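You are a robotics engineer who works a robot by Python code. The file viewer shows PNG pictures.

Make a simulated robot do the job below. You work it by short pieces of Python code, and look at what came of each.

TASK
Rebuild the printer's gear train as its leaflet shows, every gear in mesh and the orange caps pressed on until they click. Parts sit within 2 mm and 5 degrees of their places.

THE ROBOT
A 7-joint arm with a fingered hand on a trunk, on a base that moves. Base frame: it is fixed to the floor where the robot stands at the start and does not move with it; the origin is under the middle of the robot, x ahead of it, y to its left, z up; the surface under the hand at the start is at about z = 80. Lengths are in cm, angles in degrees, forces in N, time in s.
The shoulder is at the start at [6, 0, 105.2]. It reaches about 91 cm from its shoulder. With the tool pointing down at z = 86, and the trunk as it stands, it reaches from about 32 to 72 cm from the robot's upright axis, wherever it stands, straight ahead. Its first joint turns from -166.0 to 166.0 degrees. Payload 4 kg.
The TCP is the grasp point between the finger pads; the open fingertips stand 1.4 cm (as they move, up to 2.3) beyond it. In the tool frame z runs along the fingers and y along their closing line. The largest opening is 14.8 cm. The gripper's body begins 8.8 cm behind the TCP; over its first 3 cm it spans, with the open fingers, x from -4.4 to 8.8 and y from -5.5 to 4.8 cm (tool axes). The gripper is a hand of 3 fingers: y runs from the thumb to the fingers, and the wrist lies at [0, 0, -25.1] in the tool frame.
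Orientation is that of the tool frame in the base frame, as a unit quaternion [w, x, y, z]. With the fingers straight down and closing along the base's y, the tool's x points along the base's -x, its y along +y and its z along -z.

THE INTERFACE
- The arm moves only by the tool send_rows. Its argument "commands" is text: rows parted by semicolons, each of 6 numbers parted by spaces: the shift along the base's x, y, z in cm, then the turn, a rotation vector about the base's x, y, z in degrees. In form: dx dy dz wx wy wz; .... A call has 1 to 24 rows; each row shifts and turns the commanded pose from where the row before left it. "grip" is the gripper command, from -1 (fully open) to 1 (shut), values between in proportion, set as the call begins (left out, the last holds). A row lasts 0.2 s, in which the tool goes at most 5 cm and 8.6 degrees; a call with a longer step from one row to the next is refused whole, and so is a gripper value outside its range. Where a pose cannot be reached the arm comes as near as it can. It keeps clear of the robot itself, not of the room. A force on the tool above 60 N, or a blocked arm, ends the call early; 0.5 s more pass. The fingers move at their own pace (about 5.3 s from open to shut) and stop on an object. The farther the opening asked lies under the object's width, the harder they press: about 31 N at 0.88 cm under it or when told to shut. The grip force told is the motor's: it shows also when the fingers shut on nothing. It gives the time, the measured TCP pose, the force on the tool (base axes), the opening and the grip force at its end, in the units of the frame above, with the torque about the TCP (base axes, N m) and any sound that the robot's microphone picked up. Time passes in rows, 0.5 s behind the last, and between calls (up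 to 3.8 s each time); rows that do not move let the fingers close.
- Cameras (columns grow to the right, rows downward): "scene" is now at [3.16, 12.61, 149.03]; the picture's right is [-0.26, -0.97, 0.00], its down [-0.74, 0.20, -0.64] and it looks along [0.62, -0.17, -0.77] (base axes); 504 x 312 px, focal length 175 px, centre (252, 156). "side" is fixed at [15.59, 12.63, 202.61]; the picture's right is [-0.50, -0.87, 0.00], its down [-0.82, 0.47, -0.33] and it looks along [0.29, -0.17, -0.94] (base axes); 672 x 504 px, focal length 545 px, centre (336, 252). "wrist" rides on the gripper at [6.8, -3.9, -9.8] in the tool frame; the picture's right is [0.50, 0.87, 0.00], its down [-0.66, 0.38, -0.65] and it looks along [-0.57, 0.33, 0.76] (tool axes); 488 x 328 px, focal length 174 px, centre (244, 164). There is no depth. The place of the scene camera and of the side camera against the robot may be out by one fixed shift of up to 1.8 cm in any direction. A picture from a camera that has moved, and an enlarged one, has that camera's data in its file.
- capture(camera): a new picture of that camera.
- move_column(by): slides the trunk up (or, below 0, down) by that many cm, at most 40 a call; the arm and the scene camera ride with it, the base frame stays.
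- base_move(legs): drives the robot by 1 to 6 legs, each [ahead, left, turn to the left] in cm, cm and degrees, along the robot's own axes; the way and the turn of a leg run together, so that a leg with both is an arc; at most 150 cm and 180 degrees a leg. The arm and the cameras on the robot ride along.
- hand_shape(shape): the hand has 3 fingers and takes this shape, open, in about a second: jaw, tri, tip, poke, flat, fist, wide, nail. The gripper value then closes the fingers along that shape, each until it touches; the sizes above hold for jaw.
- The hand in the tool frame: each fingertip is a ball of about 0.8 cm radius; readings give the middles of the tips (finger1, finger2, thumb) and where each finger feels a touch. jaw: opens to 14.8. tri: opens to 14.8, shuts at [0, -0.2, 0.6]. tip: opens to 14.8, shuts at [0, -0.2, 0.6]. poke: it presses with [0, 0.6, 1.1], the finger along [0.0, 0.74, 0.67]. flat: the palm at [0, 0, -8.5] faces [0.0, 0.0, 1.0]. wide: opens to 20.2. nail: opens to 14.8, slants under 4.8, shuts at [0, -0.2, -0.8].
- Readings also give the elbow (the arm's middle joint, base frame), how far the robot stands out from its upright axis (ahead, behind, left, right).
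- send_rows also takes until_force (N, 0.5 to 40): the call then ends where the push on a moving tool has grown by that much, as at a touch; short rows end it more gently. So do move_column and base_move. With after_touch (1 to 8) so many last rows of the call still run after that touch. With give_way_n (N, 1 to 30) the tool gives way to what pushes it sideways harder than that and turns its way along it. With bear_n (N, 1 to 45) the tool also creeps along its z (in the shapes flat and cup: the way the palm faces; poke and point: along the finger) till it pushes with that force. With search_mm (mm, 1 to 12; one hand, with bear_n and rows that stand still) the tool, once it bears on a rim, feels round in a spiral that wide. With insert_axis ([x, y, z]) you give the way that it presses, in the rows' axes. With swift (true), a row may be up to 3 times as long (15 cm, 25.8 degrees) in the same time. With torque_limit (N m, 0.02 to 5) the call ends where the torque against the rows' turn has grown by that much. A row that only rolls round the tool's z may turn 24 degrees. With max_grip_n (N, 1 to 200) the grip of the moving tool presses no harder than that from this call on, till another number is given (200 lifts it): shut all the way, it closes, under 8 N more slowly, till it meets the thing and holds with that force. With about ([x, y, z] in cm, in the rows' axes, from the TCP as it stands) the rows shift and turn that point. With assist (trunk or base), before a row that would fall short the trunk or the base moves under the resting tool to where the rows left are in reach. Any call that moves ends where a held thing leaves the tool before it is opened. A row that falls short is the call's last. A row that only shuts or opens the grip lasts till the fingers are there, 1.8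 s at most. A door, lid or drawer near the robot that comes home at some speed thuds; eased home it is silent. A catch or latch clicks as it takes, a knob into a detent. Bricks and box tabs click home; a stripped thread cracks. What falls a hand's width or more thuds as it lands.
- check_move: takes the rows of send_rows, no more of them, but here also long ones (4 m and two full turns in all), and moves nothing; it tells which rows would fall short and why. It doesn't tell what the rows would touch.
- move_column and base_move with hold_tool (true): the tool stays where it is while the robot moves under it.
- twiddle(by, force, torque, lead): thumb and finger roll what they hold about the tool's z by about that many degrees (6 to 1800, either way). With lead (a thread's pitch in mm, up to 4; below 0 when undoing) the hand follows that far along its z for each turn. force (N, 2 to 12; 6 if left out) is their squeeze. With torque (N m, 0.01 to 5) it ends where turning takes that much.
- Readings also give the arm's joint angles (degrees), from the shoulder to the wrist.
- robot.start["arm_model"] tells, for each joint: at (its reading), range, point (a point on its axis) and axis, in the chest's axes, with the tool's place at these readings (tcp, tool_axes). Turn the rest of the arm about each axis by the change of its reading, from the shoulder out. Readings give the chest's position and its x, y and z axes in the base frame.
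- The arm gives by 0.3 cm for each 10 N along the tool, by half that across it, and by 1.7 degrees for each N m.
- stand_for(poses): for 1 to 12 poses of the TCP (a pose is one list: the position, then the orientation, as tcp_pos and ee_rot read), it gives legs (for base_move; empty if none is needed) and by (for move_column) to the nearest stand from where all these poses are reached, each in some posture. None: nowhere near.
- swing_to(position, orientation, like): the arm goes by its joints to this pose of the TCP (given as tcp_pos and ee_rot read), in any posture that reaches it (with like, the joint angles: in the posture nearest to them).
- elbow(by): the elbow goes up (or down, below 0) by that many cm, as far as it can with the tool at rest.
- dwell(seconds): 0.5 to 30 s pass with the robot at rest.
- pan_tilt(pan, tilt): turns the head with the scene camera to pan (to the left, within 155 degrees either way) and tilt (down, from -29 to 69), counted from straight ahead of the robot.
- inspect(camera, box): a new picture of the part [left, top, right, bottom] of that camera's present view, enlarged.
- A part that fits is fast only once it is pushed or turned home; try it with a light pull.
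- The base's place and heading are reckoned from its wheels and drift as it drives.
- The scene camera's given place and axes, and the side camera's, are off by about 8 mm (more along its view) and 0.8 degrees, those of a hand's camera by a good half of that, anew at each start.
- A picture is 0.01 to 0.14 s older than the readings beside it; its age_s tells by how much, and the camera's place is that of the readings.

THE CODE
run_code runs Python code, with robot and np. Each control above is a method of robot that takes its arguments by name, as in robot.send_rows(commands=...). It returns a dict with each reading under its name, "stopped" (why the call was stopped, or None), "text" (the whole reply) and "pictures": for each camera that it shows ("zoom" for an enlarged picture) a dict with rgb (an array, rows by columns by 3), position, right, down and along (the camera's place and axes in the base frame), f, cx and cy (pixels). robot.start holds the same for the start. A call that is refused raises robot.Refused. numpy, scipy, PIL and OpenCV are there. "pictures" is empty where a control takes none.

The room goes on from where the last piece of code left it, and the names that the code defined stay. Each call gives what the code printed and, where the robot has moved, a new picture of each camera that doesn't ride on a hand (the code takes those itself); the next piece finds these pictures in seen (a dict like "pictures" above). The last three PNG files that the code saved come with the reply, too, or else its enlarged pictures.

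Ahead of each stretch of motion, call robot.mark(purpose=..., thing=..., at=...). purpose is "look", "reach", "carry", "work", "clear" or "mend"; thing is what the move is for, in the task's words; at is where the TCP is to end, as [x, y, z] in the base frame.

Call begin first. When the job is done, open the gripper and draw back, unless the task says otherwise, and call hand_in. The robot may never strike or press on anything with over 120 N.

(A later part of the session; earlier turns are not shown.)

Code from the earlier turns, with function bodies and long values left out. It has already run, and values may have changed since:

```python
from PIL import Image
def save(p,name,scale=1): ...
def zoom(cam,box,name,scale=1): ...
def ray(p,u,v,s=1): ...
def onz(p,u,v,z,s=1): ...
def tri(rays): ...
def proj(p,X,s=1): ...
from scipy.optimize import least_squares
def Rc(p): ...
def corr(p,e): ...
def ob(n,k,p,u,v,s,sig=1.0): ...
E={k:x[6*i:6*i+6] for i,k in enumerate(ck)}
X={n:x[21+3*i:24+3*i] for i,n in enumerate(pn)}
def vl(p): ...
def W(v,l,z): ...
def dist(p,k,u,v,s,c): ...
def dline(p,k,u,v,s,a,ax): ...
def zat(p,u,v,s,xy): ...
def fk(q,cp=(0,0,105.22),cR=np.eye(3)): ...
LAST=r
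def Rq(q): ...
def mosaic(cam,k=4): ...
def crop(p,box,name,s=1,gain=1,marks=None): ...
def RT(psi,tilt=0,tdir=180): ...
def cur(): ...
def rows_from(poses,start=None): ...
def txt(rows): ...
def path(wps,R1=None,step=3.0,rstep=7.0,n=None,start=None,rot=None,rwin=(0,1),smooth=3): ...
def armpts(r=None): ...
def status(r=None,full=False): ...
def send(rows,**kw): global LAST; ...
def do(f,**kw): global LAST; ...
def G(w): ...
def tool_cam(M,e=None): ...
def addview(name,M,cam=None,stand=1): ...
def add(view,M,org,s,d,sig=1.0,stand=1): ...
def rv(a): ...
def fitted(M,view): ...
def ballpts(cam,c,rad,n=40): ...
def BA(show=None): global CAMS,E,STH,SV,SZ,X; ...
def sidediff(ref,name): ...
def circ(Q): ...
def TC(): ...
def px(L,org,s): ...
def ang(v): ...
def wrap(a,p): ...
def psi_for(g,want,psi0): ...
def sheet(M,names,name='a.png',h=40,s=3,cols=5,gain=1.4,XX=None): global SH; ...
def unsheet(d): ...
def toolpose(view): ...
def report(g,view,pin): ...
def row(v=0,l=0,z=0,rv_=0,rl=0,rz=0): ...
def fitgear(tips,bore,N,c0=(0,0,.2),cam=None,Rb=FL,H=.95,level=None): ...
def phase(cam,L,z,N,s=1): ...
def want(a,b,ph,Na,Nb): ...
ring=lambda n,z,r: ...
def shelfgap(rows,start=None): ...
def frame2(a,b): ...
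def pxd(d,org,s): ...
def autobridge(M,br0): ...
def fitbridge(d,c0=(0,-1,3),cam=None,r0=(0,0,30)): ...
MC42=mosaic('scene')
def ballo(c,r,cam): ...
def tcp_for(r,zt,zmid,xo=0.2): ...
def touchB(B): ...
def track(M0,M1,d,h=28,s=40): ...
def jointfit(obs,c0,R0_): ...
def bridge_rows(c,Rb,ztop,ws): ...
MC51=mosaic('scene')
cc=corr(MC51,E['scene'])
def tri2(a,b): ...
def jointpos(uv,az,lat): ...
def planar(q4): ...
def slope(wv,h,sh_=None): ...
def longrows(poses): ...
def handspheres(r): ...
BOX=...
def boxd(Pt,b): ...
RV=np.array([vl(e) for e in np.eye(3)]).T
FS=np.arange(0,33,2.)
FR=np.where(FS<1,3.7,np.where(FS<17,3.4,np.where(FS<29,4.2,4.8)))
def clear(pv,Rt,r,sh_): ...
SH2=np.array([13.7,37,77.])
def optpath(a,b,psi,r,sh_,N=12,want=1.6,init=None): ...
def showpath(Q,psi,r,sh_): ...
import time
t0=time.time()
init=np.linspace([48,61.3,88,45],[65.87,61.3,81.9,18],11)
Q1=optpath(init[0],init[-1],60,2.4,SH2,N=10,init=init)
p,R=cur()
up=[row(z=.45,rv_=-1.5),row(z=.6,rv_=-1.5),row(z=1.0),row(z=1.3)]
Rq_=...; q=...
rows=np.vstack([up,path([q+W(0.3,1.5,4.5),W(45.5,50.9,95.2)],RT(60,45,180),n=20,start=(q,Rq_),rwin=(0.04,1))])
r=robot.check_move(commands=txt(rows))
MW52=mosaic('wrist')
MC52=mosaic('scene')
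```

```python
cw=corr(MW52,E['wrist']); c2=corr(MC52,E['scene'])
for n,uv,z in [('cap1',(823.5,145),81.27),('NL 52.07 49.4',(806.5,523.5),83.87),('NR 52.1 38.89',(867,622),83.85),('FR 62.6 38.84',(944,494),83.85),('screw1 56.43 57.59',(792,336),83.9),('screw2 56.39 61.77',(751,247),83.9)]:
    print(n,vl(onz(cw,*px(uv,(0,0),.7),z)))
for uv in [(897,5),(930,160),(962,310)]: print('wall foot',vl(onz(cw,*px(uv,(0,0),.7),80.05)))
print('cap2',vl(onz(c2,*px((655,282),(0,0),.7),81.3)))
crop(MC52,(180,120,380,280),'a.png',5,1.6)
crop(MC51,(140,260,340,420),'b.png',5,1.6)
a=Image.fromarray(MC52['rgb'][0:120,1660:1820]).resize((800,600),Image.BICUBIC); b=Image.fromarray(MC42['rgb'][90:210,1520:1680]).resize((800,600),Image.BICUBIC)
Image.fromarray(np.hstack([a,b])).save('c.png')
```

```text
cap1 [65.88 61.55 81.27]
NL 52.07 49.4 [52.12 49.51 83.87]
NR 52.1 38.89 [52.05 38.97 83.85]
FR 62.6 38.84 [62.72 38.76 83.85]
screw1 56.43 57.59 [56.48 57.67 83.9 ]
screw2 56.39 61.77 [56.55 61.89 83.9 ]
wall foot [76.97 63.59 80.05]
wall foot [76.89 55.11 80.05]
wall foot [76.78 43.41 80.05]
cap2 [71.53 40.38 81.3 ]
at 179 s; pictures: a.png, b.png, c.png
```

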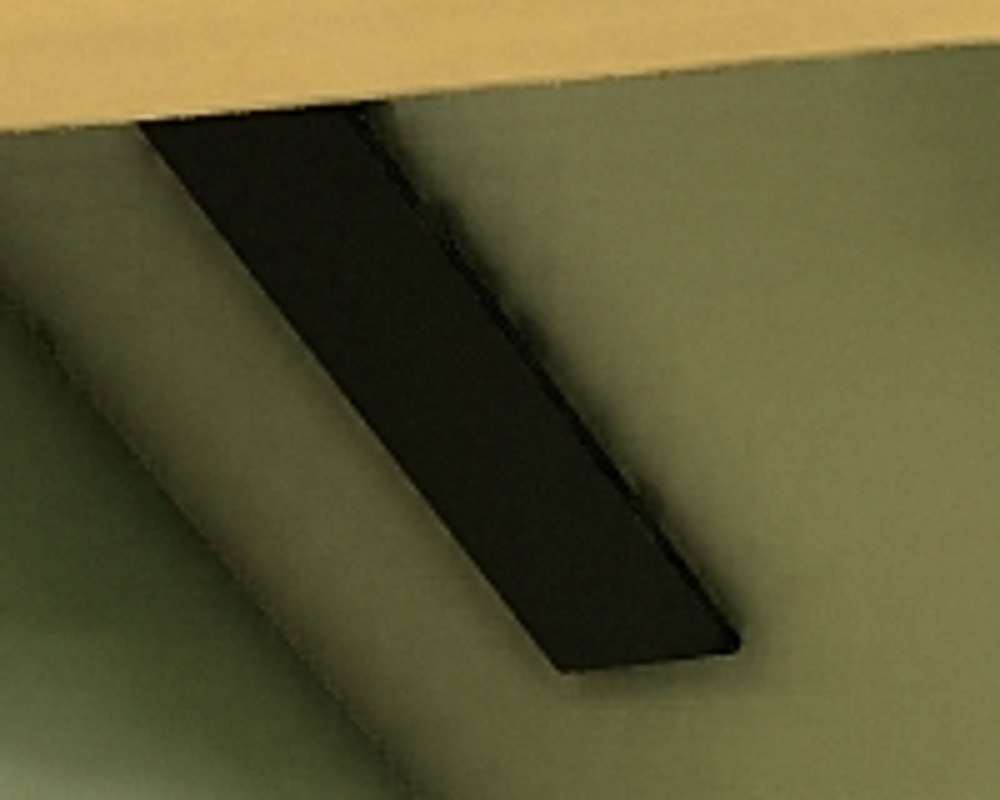

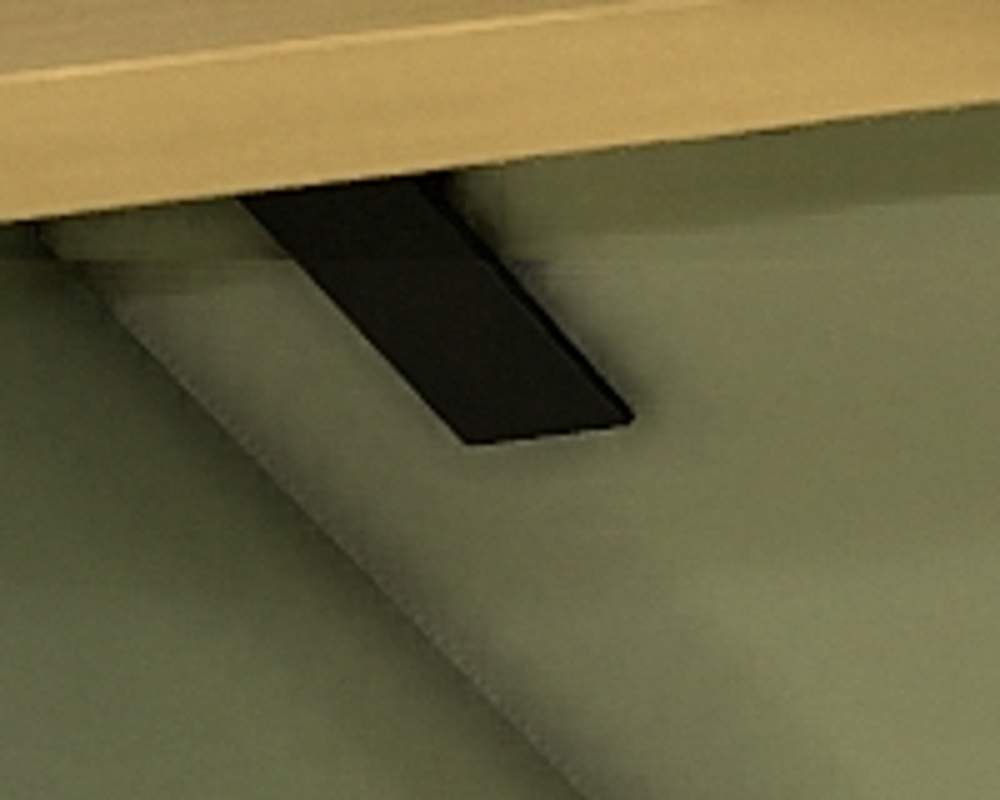

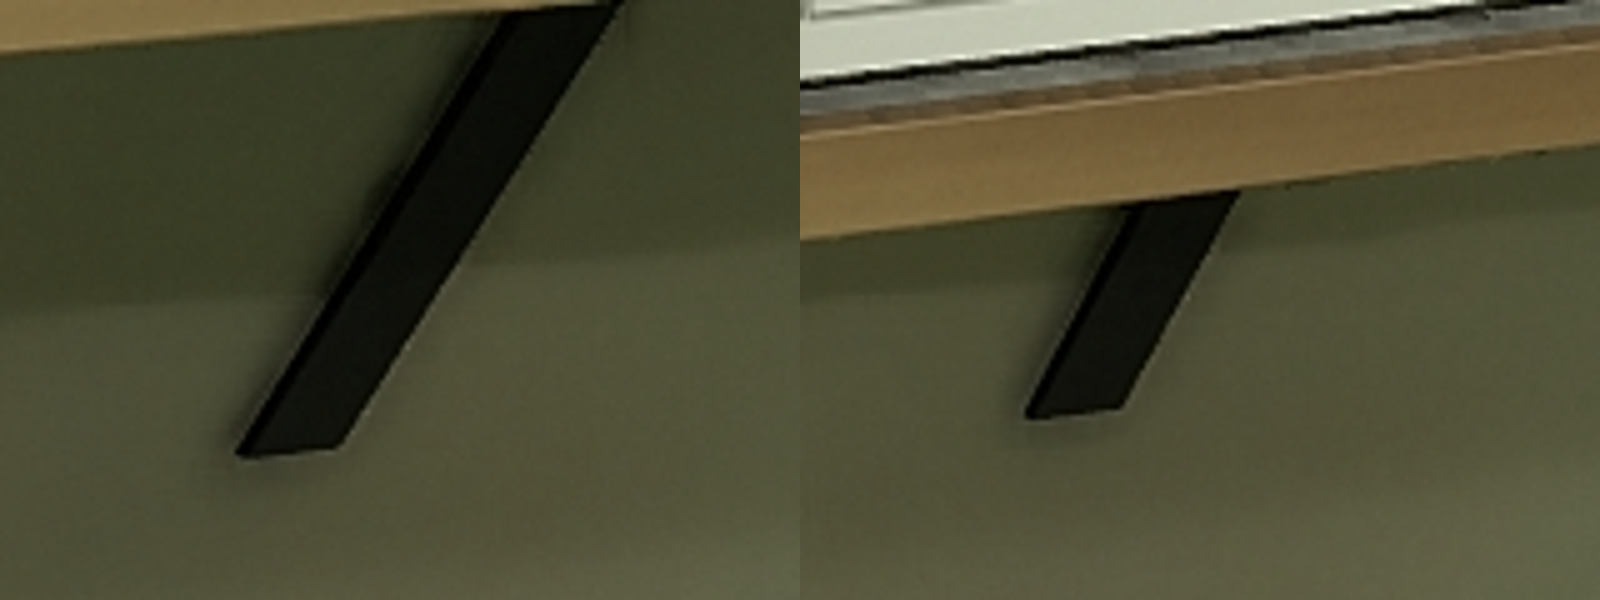

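```python
c42=corr(MC42,E['scene'])
q,e_=tri([ray(c2,*px((741,641),(180,120),5)),ray(cc,*px((635,416),(140,260),5))]); print('left bracket on wall',vl(q),e_)
q,e_=tri([ray(c2,*px((236,452),(1660,0),5)),ray(c42,*px((224,413),(1520,90),5)),ray(cw,*px((1202,786),(0,0),.7))]); print('right bracket on wall',vl(q),e_)
from scipy.interpolate import CubicSpline
def Qrows(Q,psi,n,start=None,ease=.6):
    Q=np.array(Q,float); s=np.r_[0,np.cumsum(np.linalg.norm(np.diff(Q,axis=0)*[1,1,1,.25],axis=1))]; cs_=CubicSpline(s/s[-1],Q,bc_type='natural')
    t=np.arange(1,n+1)/n; u=(1-ease)*t+ease*(3*t*t-2*t**3); QQ=cs_(u)
    return rows_from([(W(*q[:3]),RT(psi,q[3],180)) for q in QQ],start),QQ
SH2=vl(armpts()[2][1])
Qa=Q1.copy(); Qa[-1]=[65.9,61.35,81.75,20]; Qa[-2]=[65.1,61.35,82.6,25.5]; Qa[-3,0]+=.2; Qa[-3,2]+=.15
rows,QQ=Qrows(Qa,60,16); showpath(QQ,60,2.5,SH2)
r=robot.check_move(commands=txt(rows)); print(r['text'])
if 'every row' in r['text']:
    send(rows,grip=G(3.2))
    MW53=mosaic('wrist'); crop(MW53,(0,0,1952,1312),'a.png',0.7,1.2)
    MC53=mosaic('scene'); crop(MC53,(200,0,1200,700),'b.png',1.4,1.2)
```

```text
left bracket on wall [76.82 83.52 99.18] [0.027, 0.027]
right bracket on wall [ 76.23 -42.97  99.12] [0.082, 0.082, 0.14]
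[48.67 61.3  88.01 44.56] {'D': 41.3, 'slope': 15.4, 'wz': 105.9}
[49.6  61.3  88.01 43.94] {'D': 42.0, 'slope': 15.1, 'wz': 106.1}
[50.75 61.3  88.01 43.17] {'D': 42.7, 'slope': 14.7, 'wz': 106.3}
[52.09 61.3  88.   42.26] {'D': 43.7, 'slope': 14.3, 'wz': 106.6}
[53.57 61.3  87.96 41.23] {'D': 44.8, 'slope': 13.8, 'wz': 106.8}
[55.16 61.3  87.87 40.08] {'screws': 3.4, 'D': 46.0, 'slope': 13.2, 'wz': 107.1}
[56.82 61.3  87.68 38.8 ] {'screws': 2.7, 'D': 47.3, 'slope': 12.7, 'wz': 107.2}
[58.48 61.3  87.37 37.4 ] {'screws': 2.2, 'D': 48.6, 'slope': 12.1, 'wz': 107.3}
[60.1  61.3  86.86 35.85] {'block': 3.6, 'screws': 1.7, 'D': 49.8, 'slope': 11.7, 'wz': 107.2}
[61.53 61.3  86.06 34.18] {'block': 3.0, 'screws': 1.5, 'D': 50.9, 'slope': 11.7, 'wz': 106.8}
[62.68 61.3  85.02 32.37] {'block': 2.4, 'screws': 1.8, 'shelf': 3.9, 'D': 51.8, 'slope': 12.0, 'wz': 106.2}
[63.76 61.29 84.11 30.18] {'block': 2.6, 'screws': 1.8, 'shelf': 2.8, 'table': 3.2, 'D': 52.9, 'slope': 11.7, 'wz': 105.8}
[64.6  61.32 83.23 27.75] {'block': 2.9, 'screws': 2.0, 'shelf': 2.1, 'table': 2.4, 'D': 54.0, 'slope': 11.3, 'wz': 105.4}
[65.19 61.35 82.5  25.01] {'block': 2.8, 'screws': 2.4, 'shelf': 1.8, 'table': 1.8, 'D': 55.1, 'slope': 10.5, 'wz': 105.2}
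[65.61 61.36 82.04 22.2 ] {'block': 3.0, 'screws': 2.8, 'shelf': 1.7, 'table': 1.4, 'D': 56.3, 'slope': 9.3, 'wz': 105.3}
[65.9  61.35 81.75 20.  ] {'block': 3.2, 'screws': 3.2, 'shelf': 1.7, 'table': 1.2, 'D': 57.2, 'slope': 8.2, 'wz': 105.3}
every row is in reach
fingertips at the last pose, as now bent (base frame): [[88.7, 25.8, 83.3], [82.9, 25.2, 81.5], [85.6, 30.7, 81.5]]
t 182.6 stop: None | vlz [66.05 61.4  81.86] psi 61.58 zaxis deg [19.63  0.24] F [-0.52  0.86 -0.8 ] T [-0.03  0.06  0.02] w 3.15 ff 0.1
   tips [[1.96, 1.25, -0.87], [-2.08, 1.18, -0.76], [-0.02, -2.41, -0.69]] q [-23.5, 25.0, 8.1, 73.1, -14.6, 65.2, 94.7] chest z 77.15 elbow [ 29.37  44.47 106.22] wrist [ 57.64  61.24 105.33] slope 7.9
   > joints allow a turn about the tool's z of: [80.0, -290.0]
at 183 s; pictures: scene, side, a.png, b.png
```

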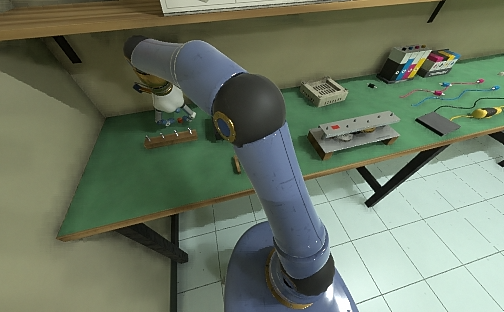

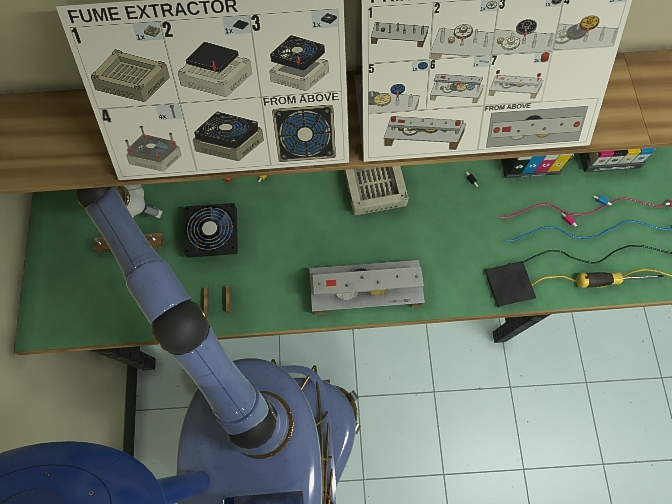

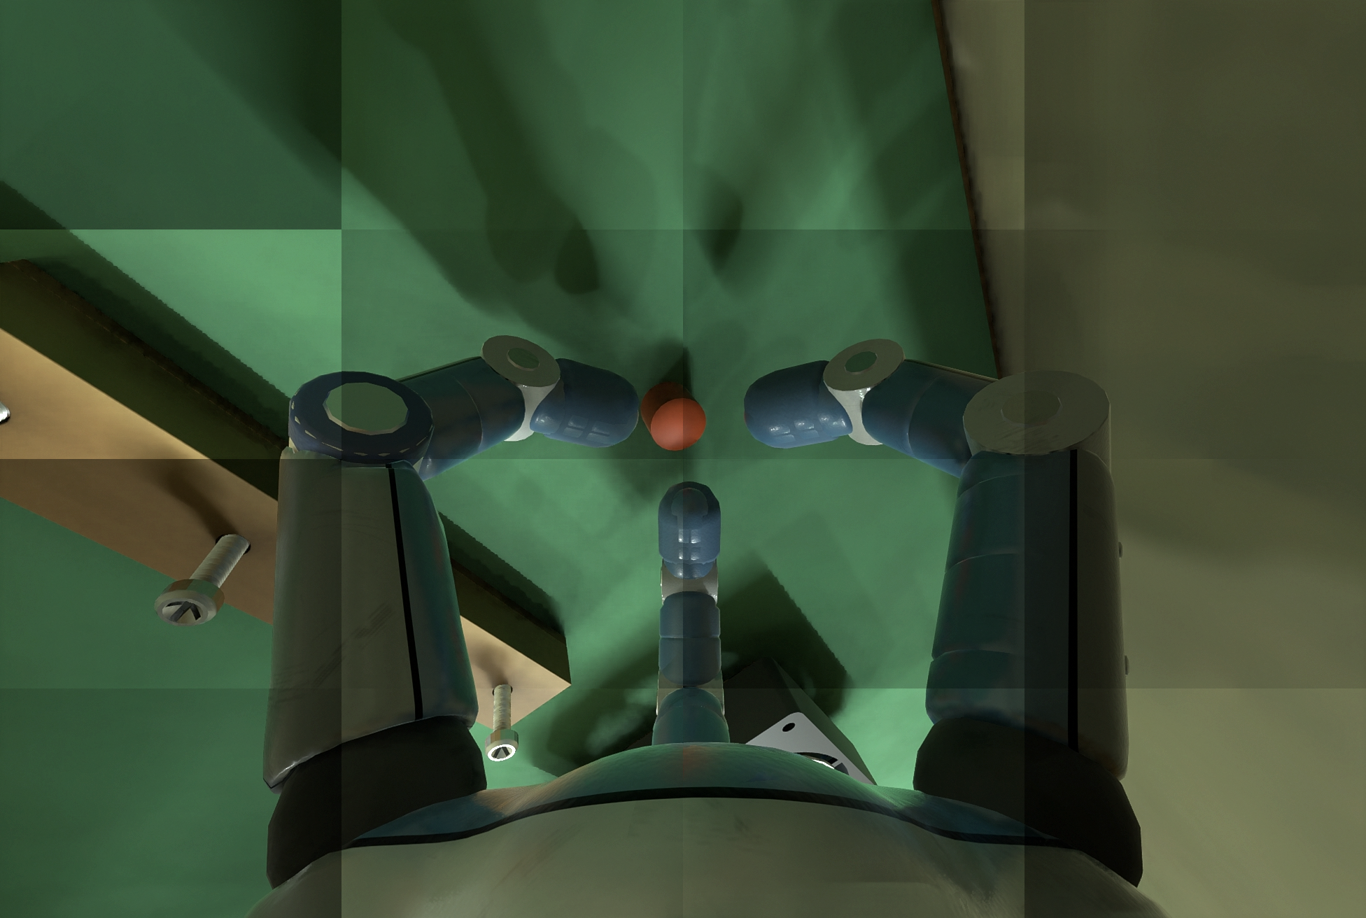

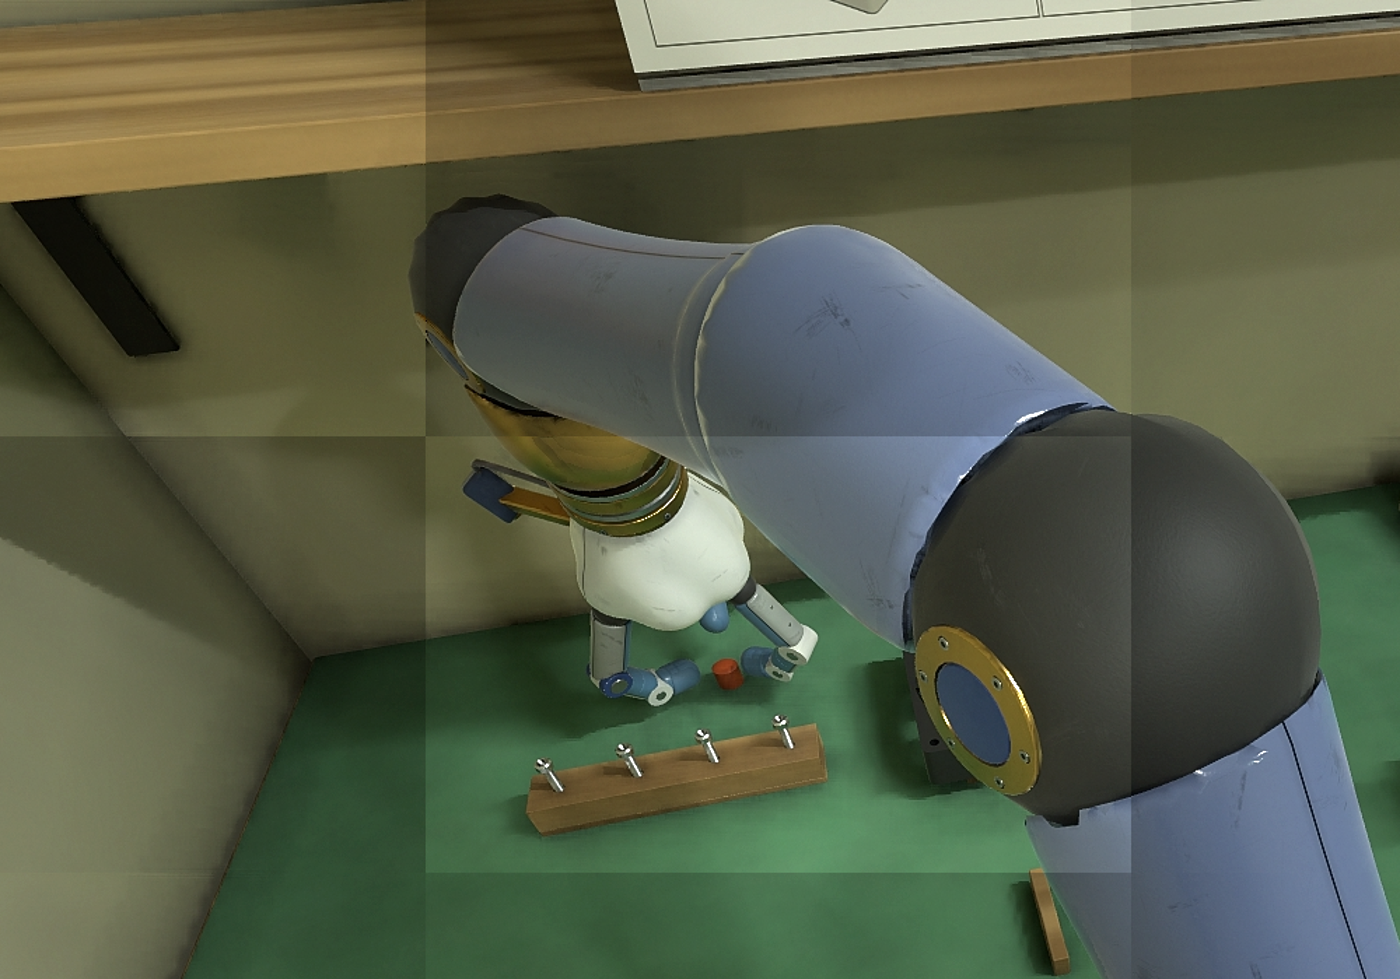

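```python
crop(MW53,(880,520,1060,680),'a.png',6,1.8)
crop(MC53,(680,445,760,515),'b.png',10,1.4)
crop(MW52,(1110,160,1220,260),'c.png',8,1.8)
```

```text
at 183 s; pictures: a.png, b.png, c.png
```

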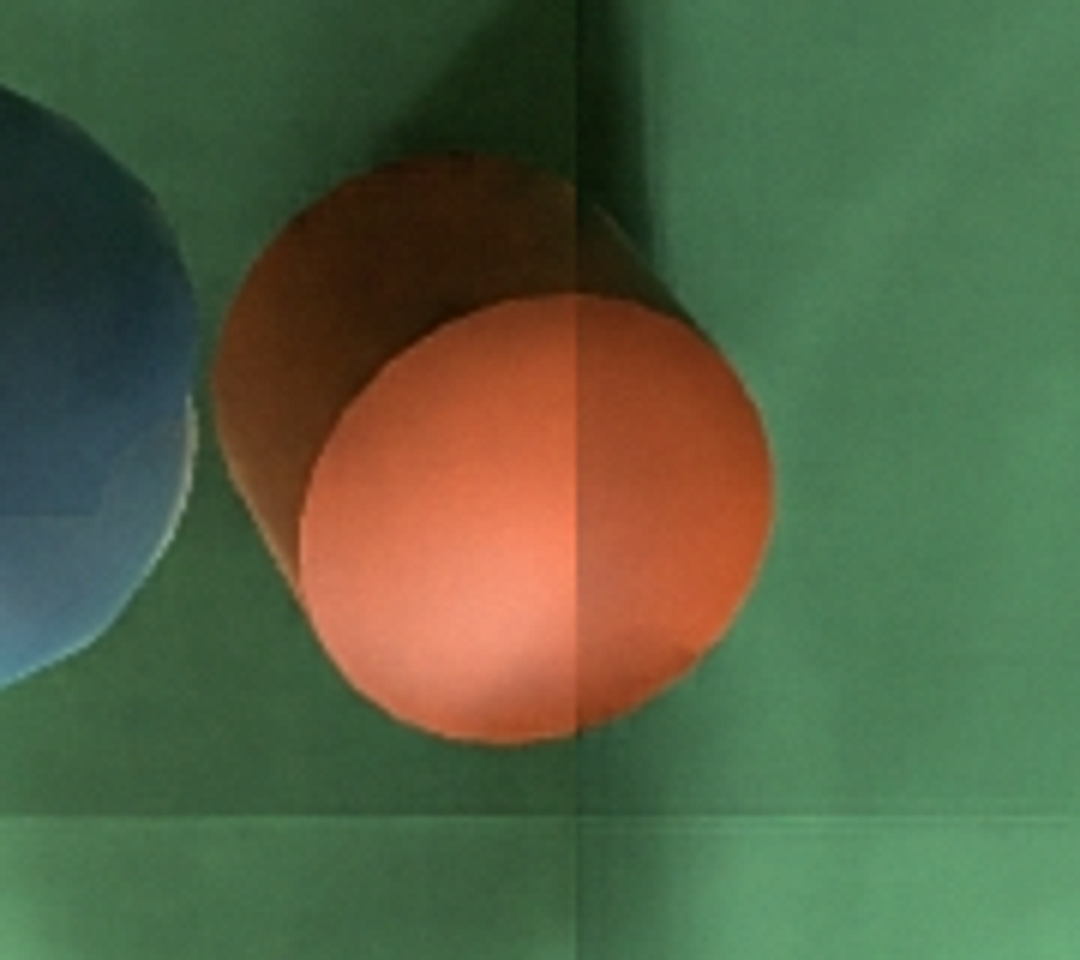

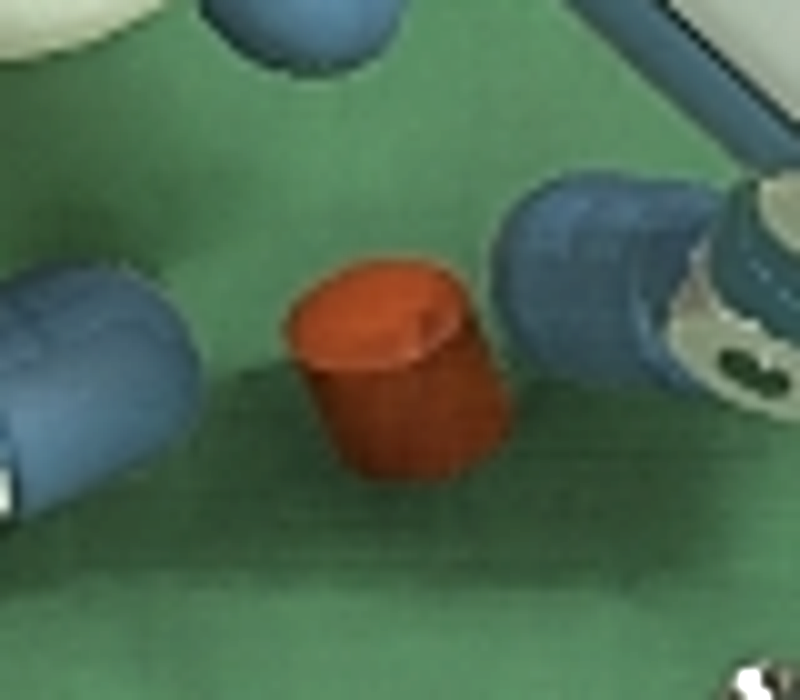

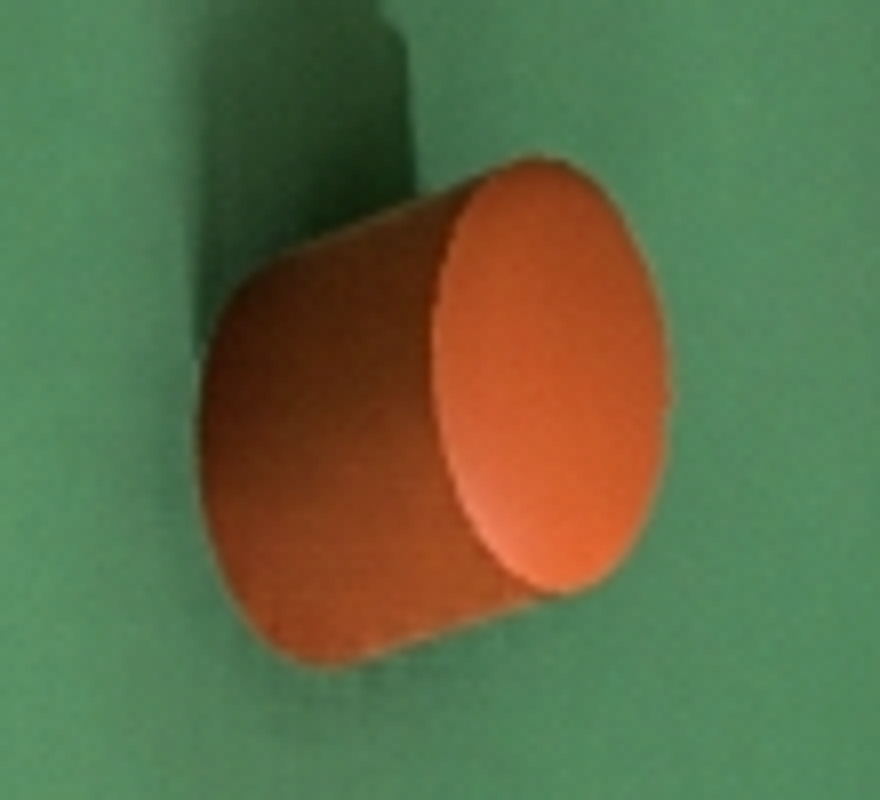

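```python
def circres(cam,uvs,c,n_,r):
    out=[]
    for u,v in uvs:
        o,d=ray(cam,u,v); q=o+d*((c-o)@n_)/(d@n_); out.append(np.linalg.norm(q-c)-r)
    return out
cw3=corr(MW53,E['wrist']); c3=corr(MC53,E['scene']); Z=np.array([0,0,1.])
top=px([(300,560),(340,415),(440,325),(570,294),(690,328),(760,420),(774,500),(730,630),(640,708),(510,744),(400,716),(325,645)],(880,520),6)
bot=px([(213,390),(240,295),(320,200),(450,151),(560,177),(228,460)],(880,520),6)
top2=px([(432,340),(460,205),(540,155),(620,215),(672,390),(640,540),(560,592),(470,510)],(1110,160),8)
bot2=px([(198,430),(215,335),(220,560),(275,648)],(1110,160),8)
for cam_,t_,b_ in((cw3,top,bot),(cw,top2,bot2)):
    s=least_squares(lambda x:circres(cam_,t_,np.r_[x[:2],80.07+x[3]],Z,x[2])+circres(cam_,b_,np.r_[x[:2],80.07],Z,x[2]),[*X['cap1'][:2],.8,1.2])
    print(vl(np.r_[s.x[:2],80.07]),s.x[2:],np.abs(s.fun).max())
print(vl(onz(c3,*px((377,316),(680,445),10),81.27)))
q,e_=tri([ray(c3,*px((377,316),(680,445),10)),ray(cw3,*px((537,519),(880,520),6)),ray(cw,*px((552,373),(1110,160),8))]); print(vl(q),e_)
```

```text
[65.86 61.41 80.07] [0.8  1.23] 0.013942657140877168
[65.97 61.49 80.07] [0.81 1.24] 0.029098655703804543
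[65.92 61.42 81.27]
[65.88 61.46 81.32] [0.055, 0.027, 0.069]
at 183 s; pictures: none, as the robot has not moved
```

```python
p,R=cur(); pv=vl(p)
n=9; t=np.arange(1,n+1)/n; u=.4*t+.6*(3*t*t-2*t**3); th=20*(1-u)
wz0=pv[2]+25.1*np.cos(np.radians(20)); wz=wz0+(80.15+25.1-wz0)*u**3
QQ=np.c_[pv[0]+(65.87-pv[0])*u,pv[1]+(61.42-pv[1])*u,wz-25.1*np.cos(np.radians(th)),th]; showpath(QQ,60,2.4,SH2)
rows=rows_from([(W(*q[:3]),RT(60,q[3],180)) for q in QQ])
r=robot.check_move(commands=txt(rows)); print(r['text'])
if 'every row' in r['text']:
    send(rows,until_force=5)
    MW54=mosaic('wrist'); crop(MW54,(730,450,1230,850),'a.png',2.6,1.6)
    MC54=mosaic('scene'); crop(MC54,(200,0,1200,700),'b.png',1.4,1.2)
```

```text
[66.04 61.4  81.67 18.7 ] {'block': 3.4, 'screws': 3.4, 'shelf': 1.4, 'table': 1.1, 'D': 57.8, 'slope': 7.3, 'wz': 105.4}
[66.02 61.4  81.41 16.71] {'block': 3.4, 'screws': 3.5, 'shelf': 1.4, 'table': 0.9, 'D': 58.4, 'slope': 6.5, 'wz': 105.4}
[66.   61.41 81.11 14.22] {'block': 3.5, 'screws': 3.6, 'shelf': 1.4, 'table': 0.7, 'D': 59.2, 'slope': 5.4, 'wz': 105.4}
[65.97 61.41 80.83 11.44] {'block': 3.6, 'screws': 3.8, 'shelf': 1.5, 'table': 0.5, 'D': 60.1, 'slope': 4.1, 'wz': 105.4}
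[65.95 61.41 80.59  8.56] {'block': 3.7, 'screws': 3.9, 'wall': 3.9, 'shelf': 1.6, 'table': 0.3, 'D': 61.0, 'slope': 2.5, 'wz': 105.4}
[65.92 61.41 80.4   5.78] {'block': 3.9, 'wall': 3.7, 'shelf': 1.6, 'table': 0.2, 'D': 62.0, 'slope': 0.9, 'wz': 105.4}
[65.9  61.42 80.27  3.29] {'wall': 3.5, 'shelf': 1.7, 'table': 0.1, 'D': 62.8, 'slope': -0.9, 'wz': 105.3}
[65.88 61.42 80.19  1.3 ] {'wall': 3.4, 'shelf': 1.7, 'table': 0.0, 'D': 63.5, 'slope': -2.4, 'wz': 105.3}
[65.87 61.42 80.15  0.  ] {'wall': 3.3, 'shelf': 1.8, 'table': 0.0, 'D': 63.9, 'slope': -3.6, 'wz': 105.2}
every row is in reach
fingertips at the last pose, as now bent (base frame): [[87.8, 26.2, 80.8], [83.8, 25.9, 80.9], [85.6, 29.7, 80.8]]
t 184.7 stop: None | vlz [65.87 61.33 80.06] psi 60.19 zaxis deg [-0.1  -0.31] F [ 0.13 -0.27  0.3 ] T [ 0.03 -0.01  0.01] w 3.15 ff 0.0
   tips [[1.96, 1.25, -0.87], [-2.08, 1.18, -0.76], [-0.02, -2.41, -0.69]] q [-21.1, 43.3, 10.1, 43.1, -7.1, 94.2, 87.9] chest z 77.15 elbow [37.22 46.67 99.16] wrist [ 66.12  61.57 105.07] slope -4.0
   > joints allow a turn about the tool's z of: [90.0, -270.0]
at 185 s; pictures: scene, side, a.png, b.png
```

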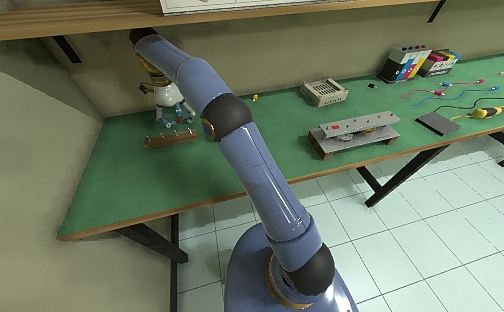

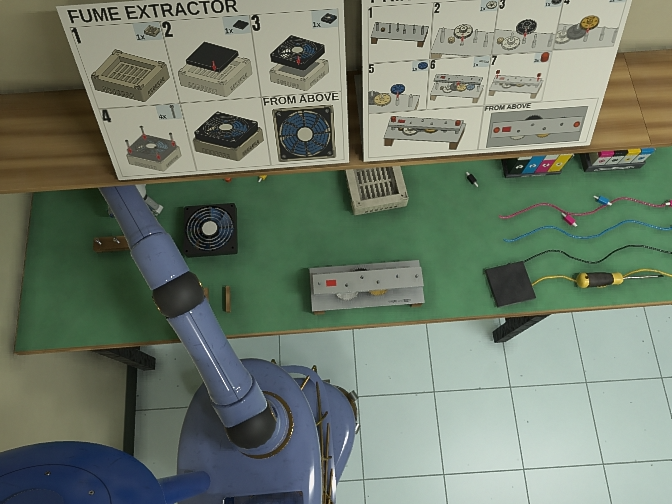

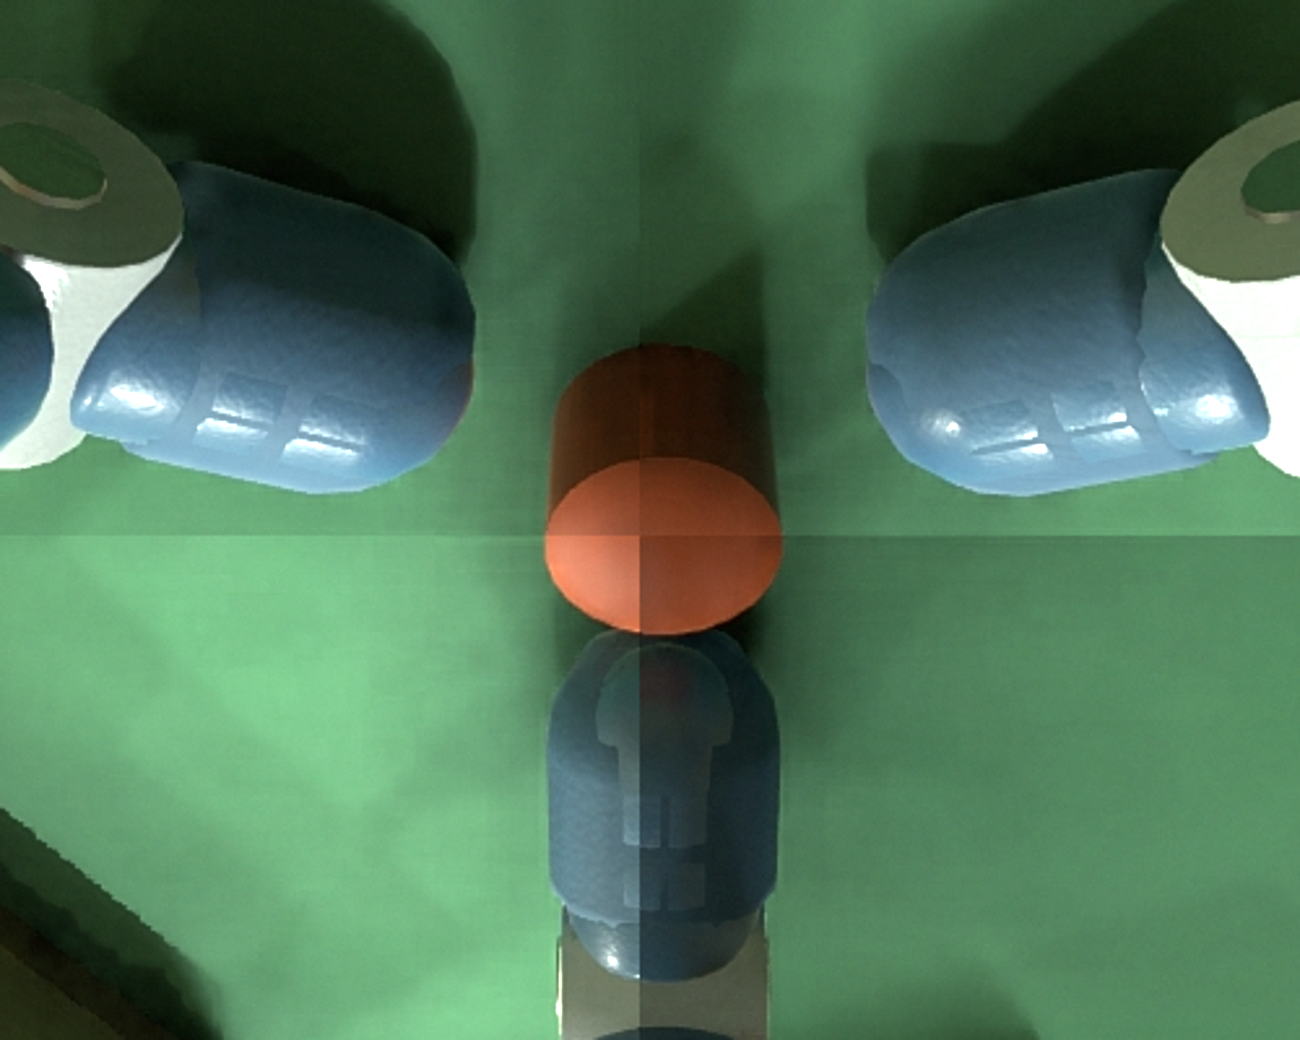

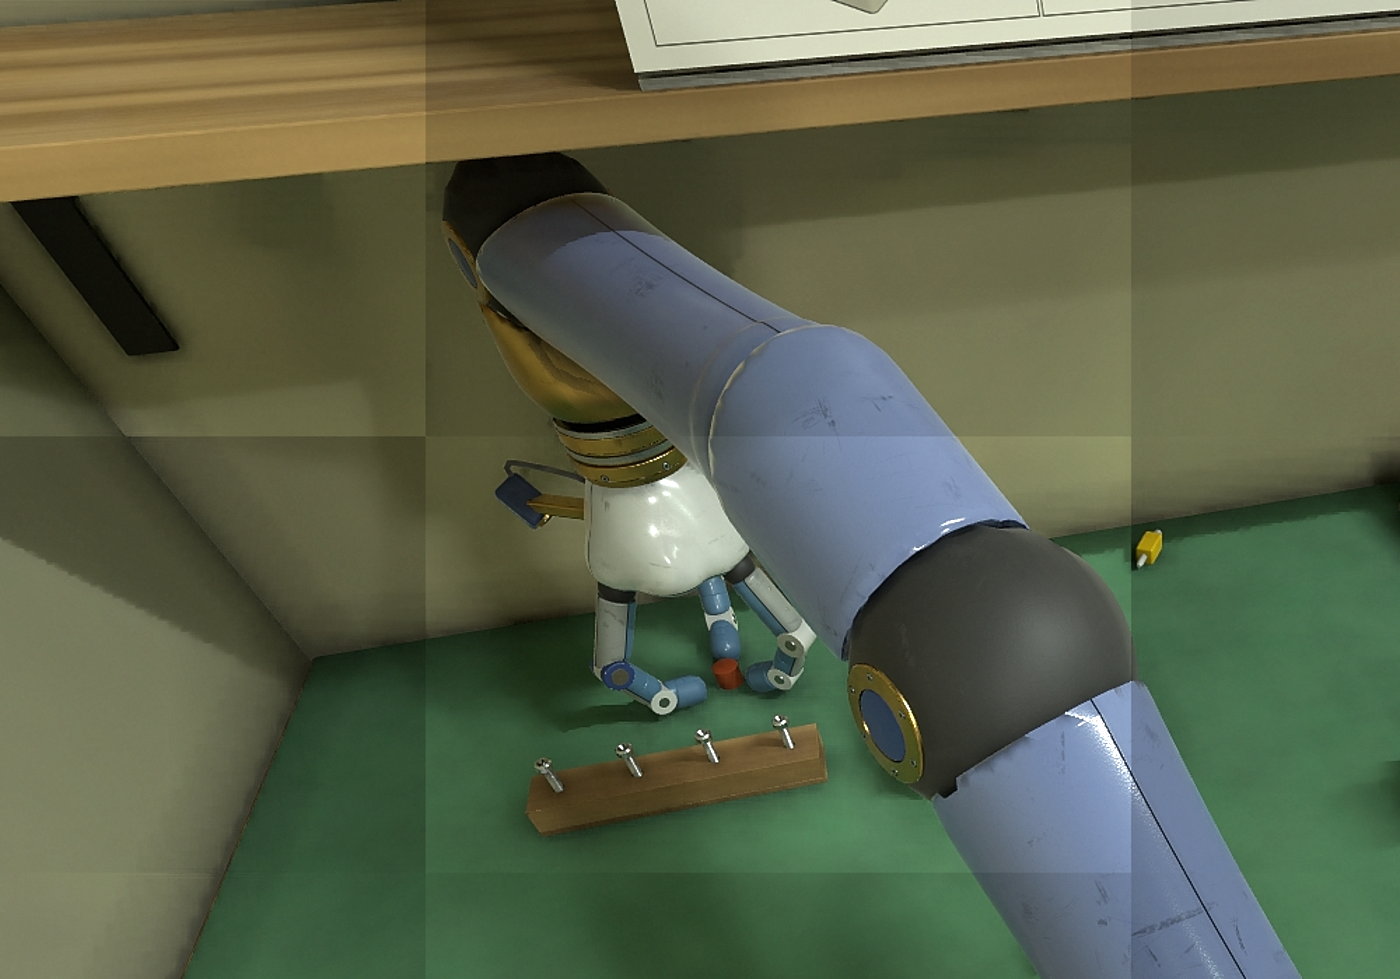

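```python
def fitcap(top,bot,cam=None,free=False):
    cam=cam or TC()
    def f(x):
        n_=rv(np.r_[x[3:5],0])@[0,0,1.]
        return circres(cam,top,x[:3]-1.23*n_,n_,.8)+circres(cam,bot,x[:3],n_,.8)+list(x[3:5]*(0.001 if free else .02))
    s=least_squares(f,[0,0,0,0,0.]); print('cap bottom in tool',s.x[:3],'tilt',s.x[3:],'max res %.3f'%np.abs(s.fun).max()); return s.x
fitcap(px([(544,547),(575,487),(660,457),(748,485),(783,545),(752,604),(665,635),(577,607)],(730,450),2.6),px([(560,398),(600,357),(662,343),(725,358),(762,397)],(730,450),2.6))
send([row(),row(),row()],grip=1,max_grip_n=10)
MW55=mosaic('wrist'); crop(MW55,(850,530,1120,770),'a.png',4.5,1.6)
```

```text
cap bottom in tool [ 0.01  0.04 -0.08] tilt [0.36 0.61] max res 0.015
t 186.5 stop: None | vlz [65.87 61.33 80.07] psi 60.19 zaxis deg [ 0.01 -0.26] F [-0.14 -0.4  -0.1 ] T [-0.02 -0.01  0.02] w 1.37 ff 10.0
   tips [[1.09, 0.6, -0.91], [-1.1, 0.57, -0.87], [-0.05, -1.5, -0.85]] q [-21.1, 43.3, 10.1, 43.2, -7.1, 94.2, 87.9] chest z 77.15 elbow [37.22 46.67 99.16] wrist [ 66.11  61.58 105.02] slope -3.9
   > mean force: [-0.08, 0.14, -0.04]
   > touch: [[0.73, 0.25, -0.93], [-0.67, 0.18, -0.88], [0.02, -0.93, -0.92]]
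   > joints allow a turn about the tool's z of: [90.0, -270.0]
at 187 s; pictures: scene, side, a.png
```

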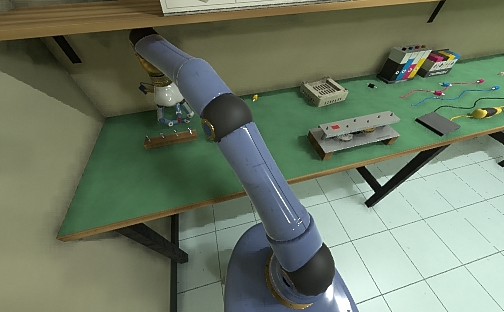

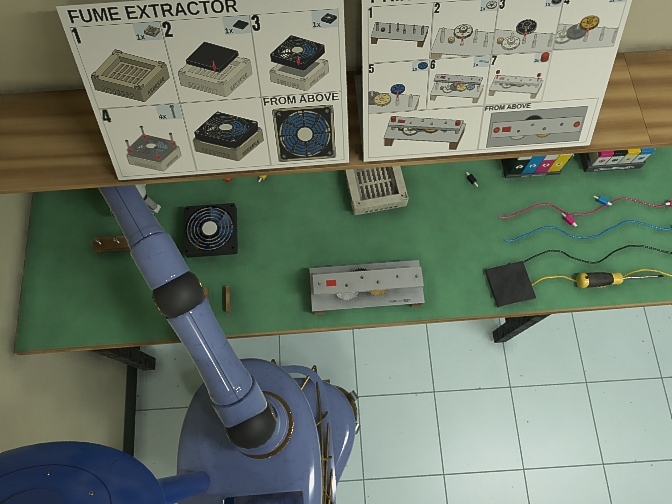

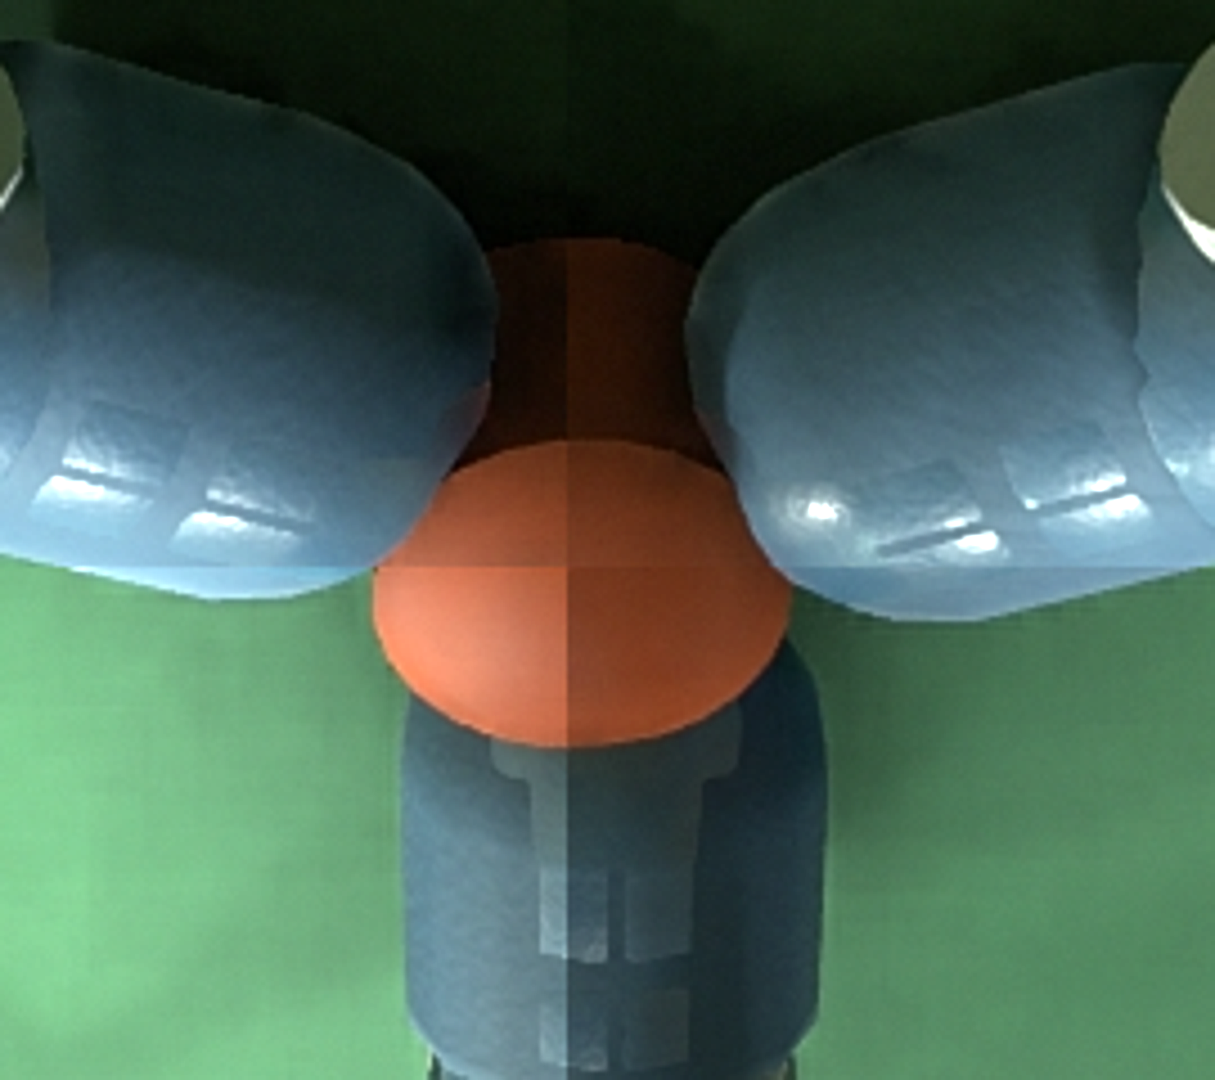

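```python
p,R=cur(); pv=vl(p)
print('scene cam',vl(MC54['position']))
Qo=np.array([[*pv,0],[65.87,61.35,80.42,3],[65.87,61.35,80.85,10],[65.8,61.35,81.85,20],[65.1,61.35,82.7,25.5],[64.1,61.3,83.8,29.3],[62.74,61.3,85.1,32.3],[61.3,61.3,86.3,34.5],[59.5,61.2,87.2,36.3],[56.5,60.6,88,38],[53,59,88.6,38]])
rows,QQ=Qrows(Qo,60,20,ease=.55); showpath(QQ[::2],60,1.4,SH2); print(np.abs(rows).max(0))
ph=X['pL']+[0,0,1.45]+W(0,.05,0)
robot.mark(purpose='carry',thing='orange cap',at=[*X['pL'][:2],87.7])
r=robot.check_move(commands=txt(rows)); print(r['text'])
if 'every row' in r['text']:
    send(rows)
    if not LAST['stopped'] and LAST['grip_width']>1:
        rows=path([W(43,40,91.5),ph+W(0,4,1.3),ph],RT(20),n=18,rwin=(0,.92)); print(np.abs(rows).max(0),shelfgap(rows).min())
        send(rows)
        MW56=mosaic('wrist'); crop(MW56,(730,380,1230,800),'a.png',2.6,1.3)
        MC56=mosaic('scene'); uv=np.ravel(proj(corr(MC56,E['scene']),X['pL'])); OC=(int(uv[0]-70),int(uv[1]-70)); print(OC); crop(MC56,(*OC,OC[0]+140,OC[1]+120),'b.png',8,1.2)
```

```text
scene cam [ 10.91  49.57 121.02]
[65.87 61.35 80.33  2.1 ] {'wall': 3.7, 'shelf': 1.6, 'table': 0.2, 'D': 63.2, 'slope': -1.9, 'wz': 105.4}
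[65.86 61.35 80.76  8.38] {'block': 3.8, 'shelf': 1.4, 'table': 0.5, 'D': 61.1, 'slope': 2.3, 'wz': 105.6}
[65.92 61.35 81.44 16.58] {'block': 3.5, 'screws': 3.6, 'shelf': 1.4, 'table': 1.1, 'D': 58.4, 'slope': 6.5, 'wz': 105.5}
[65.21 61.35 82.58 24.91] {'block': 3.0, 'screws': 2.6, 'shelf': 1.7, 'table': 2.1, 'D': 55.2, 'slope': 10.3, 'wz': 105.3}
[63.62 61.29 84.28 30.52] {'block': 3.1, 'screws': 1.9, 'shelf': 2.9, 'table': 3.7, 'D': 52.7, 'slope': 11.7, 'wz': 105.9}
[61.64 61.3  86.05 34.05] {'block': 3.4, 'screws': 2.1, 'D': 51.0, 'slope': 11.6, 'wz': 106.8}
[59.3  61.18 87.27 36.46] {'screws': 2.4, 'D': 49.3, 'slope': 11.6, 'wz': 107.5}
[56.94 60.73 87.91 37.86] {'screws': 3.2, 'D': 47.5, 'slope': 11.8, 'wz': 107.7}
[54.97 59.99 88.28 38.2 ] {'D': 46.2, 'slope': 11.7, 'wz': 108.0}
[53.51 59.27 88.52 38.07] {'D': 45.2, 'slope': 11.3, 'wz': 108.3}
[1.17 0.46 0.9  1.84 3.88 0.19]
every row is in reach
fingertips at the last pose, as now bent (base frame): [[73.6, 30.5, 90.1], [71.7, 30.2, 88.9], [72.7, 32.3, 88.8]]
t 190.8 stop: None | vlz [52.9  59.   88.54] psi 65.40 zaxis deg [35.24 -0.03] F [-0.13  0.27 -0.1 ] T [-0.01 -0.02  0.02] w 1.37 ff 9.8
   tips [[1.09, 0.6, -0.91], [-1.1, 0.57, -0.87], [-0.05, -1.5, -0.85]] q [-34.3, -6.2, 7.6, 107.4, -30.2, 52.9, 115.3] chest z 77.15 elbow [ 13.53  37.23 110.95] wrist [ 37.75  59.02 108.3 ] slope 11.2
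   > touch: [[0.68, 0.17, -0.86], [-0.69, 0.21, -0.75], [0.04, -0.89, -0.87]]
   > joints allow a turn about the tool's z of: [60.0, -290.0]
[2.26 2.35 0.47 2.16 2.13 3.  ] 11.280259350781531
t 194.8 stop: None | vlz [40.74 19.79 90.03] psi 20.10 zaxis deg [-0.02  0.11] F [-0.13  0.05 -0.1 ] T [0.   0.02 0.01] w 1.37 ff 10.2
   tips [[1.05, 0.5, -0.88], [-1.1, 0.57, -0.87], [-0.05, -1.5, -0.85]] q [-16.6, -9.6, -42.0, 95.9, -6.2, 91.2, 74.8] chest z 77.16 elbow [ 11.69  33.85 110.7 ] wrist [ 40.84  19.78 115.16] slope -1.3
   > touch: [[0.73, 0.08, -0.88], [-0.77, 0.23, -0.96], [-0.05, -0.99, -0.93]]
   > joints allow a turn about the tool's z of: [100.0, -290.0]
(1243, 435)
at 195 s; pictures: scene, side, a.png, b.png
```

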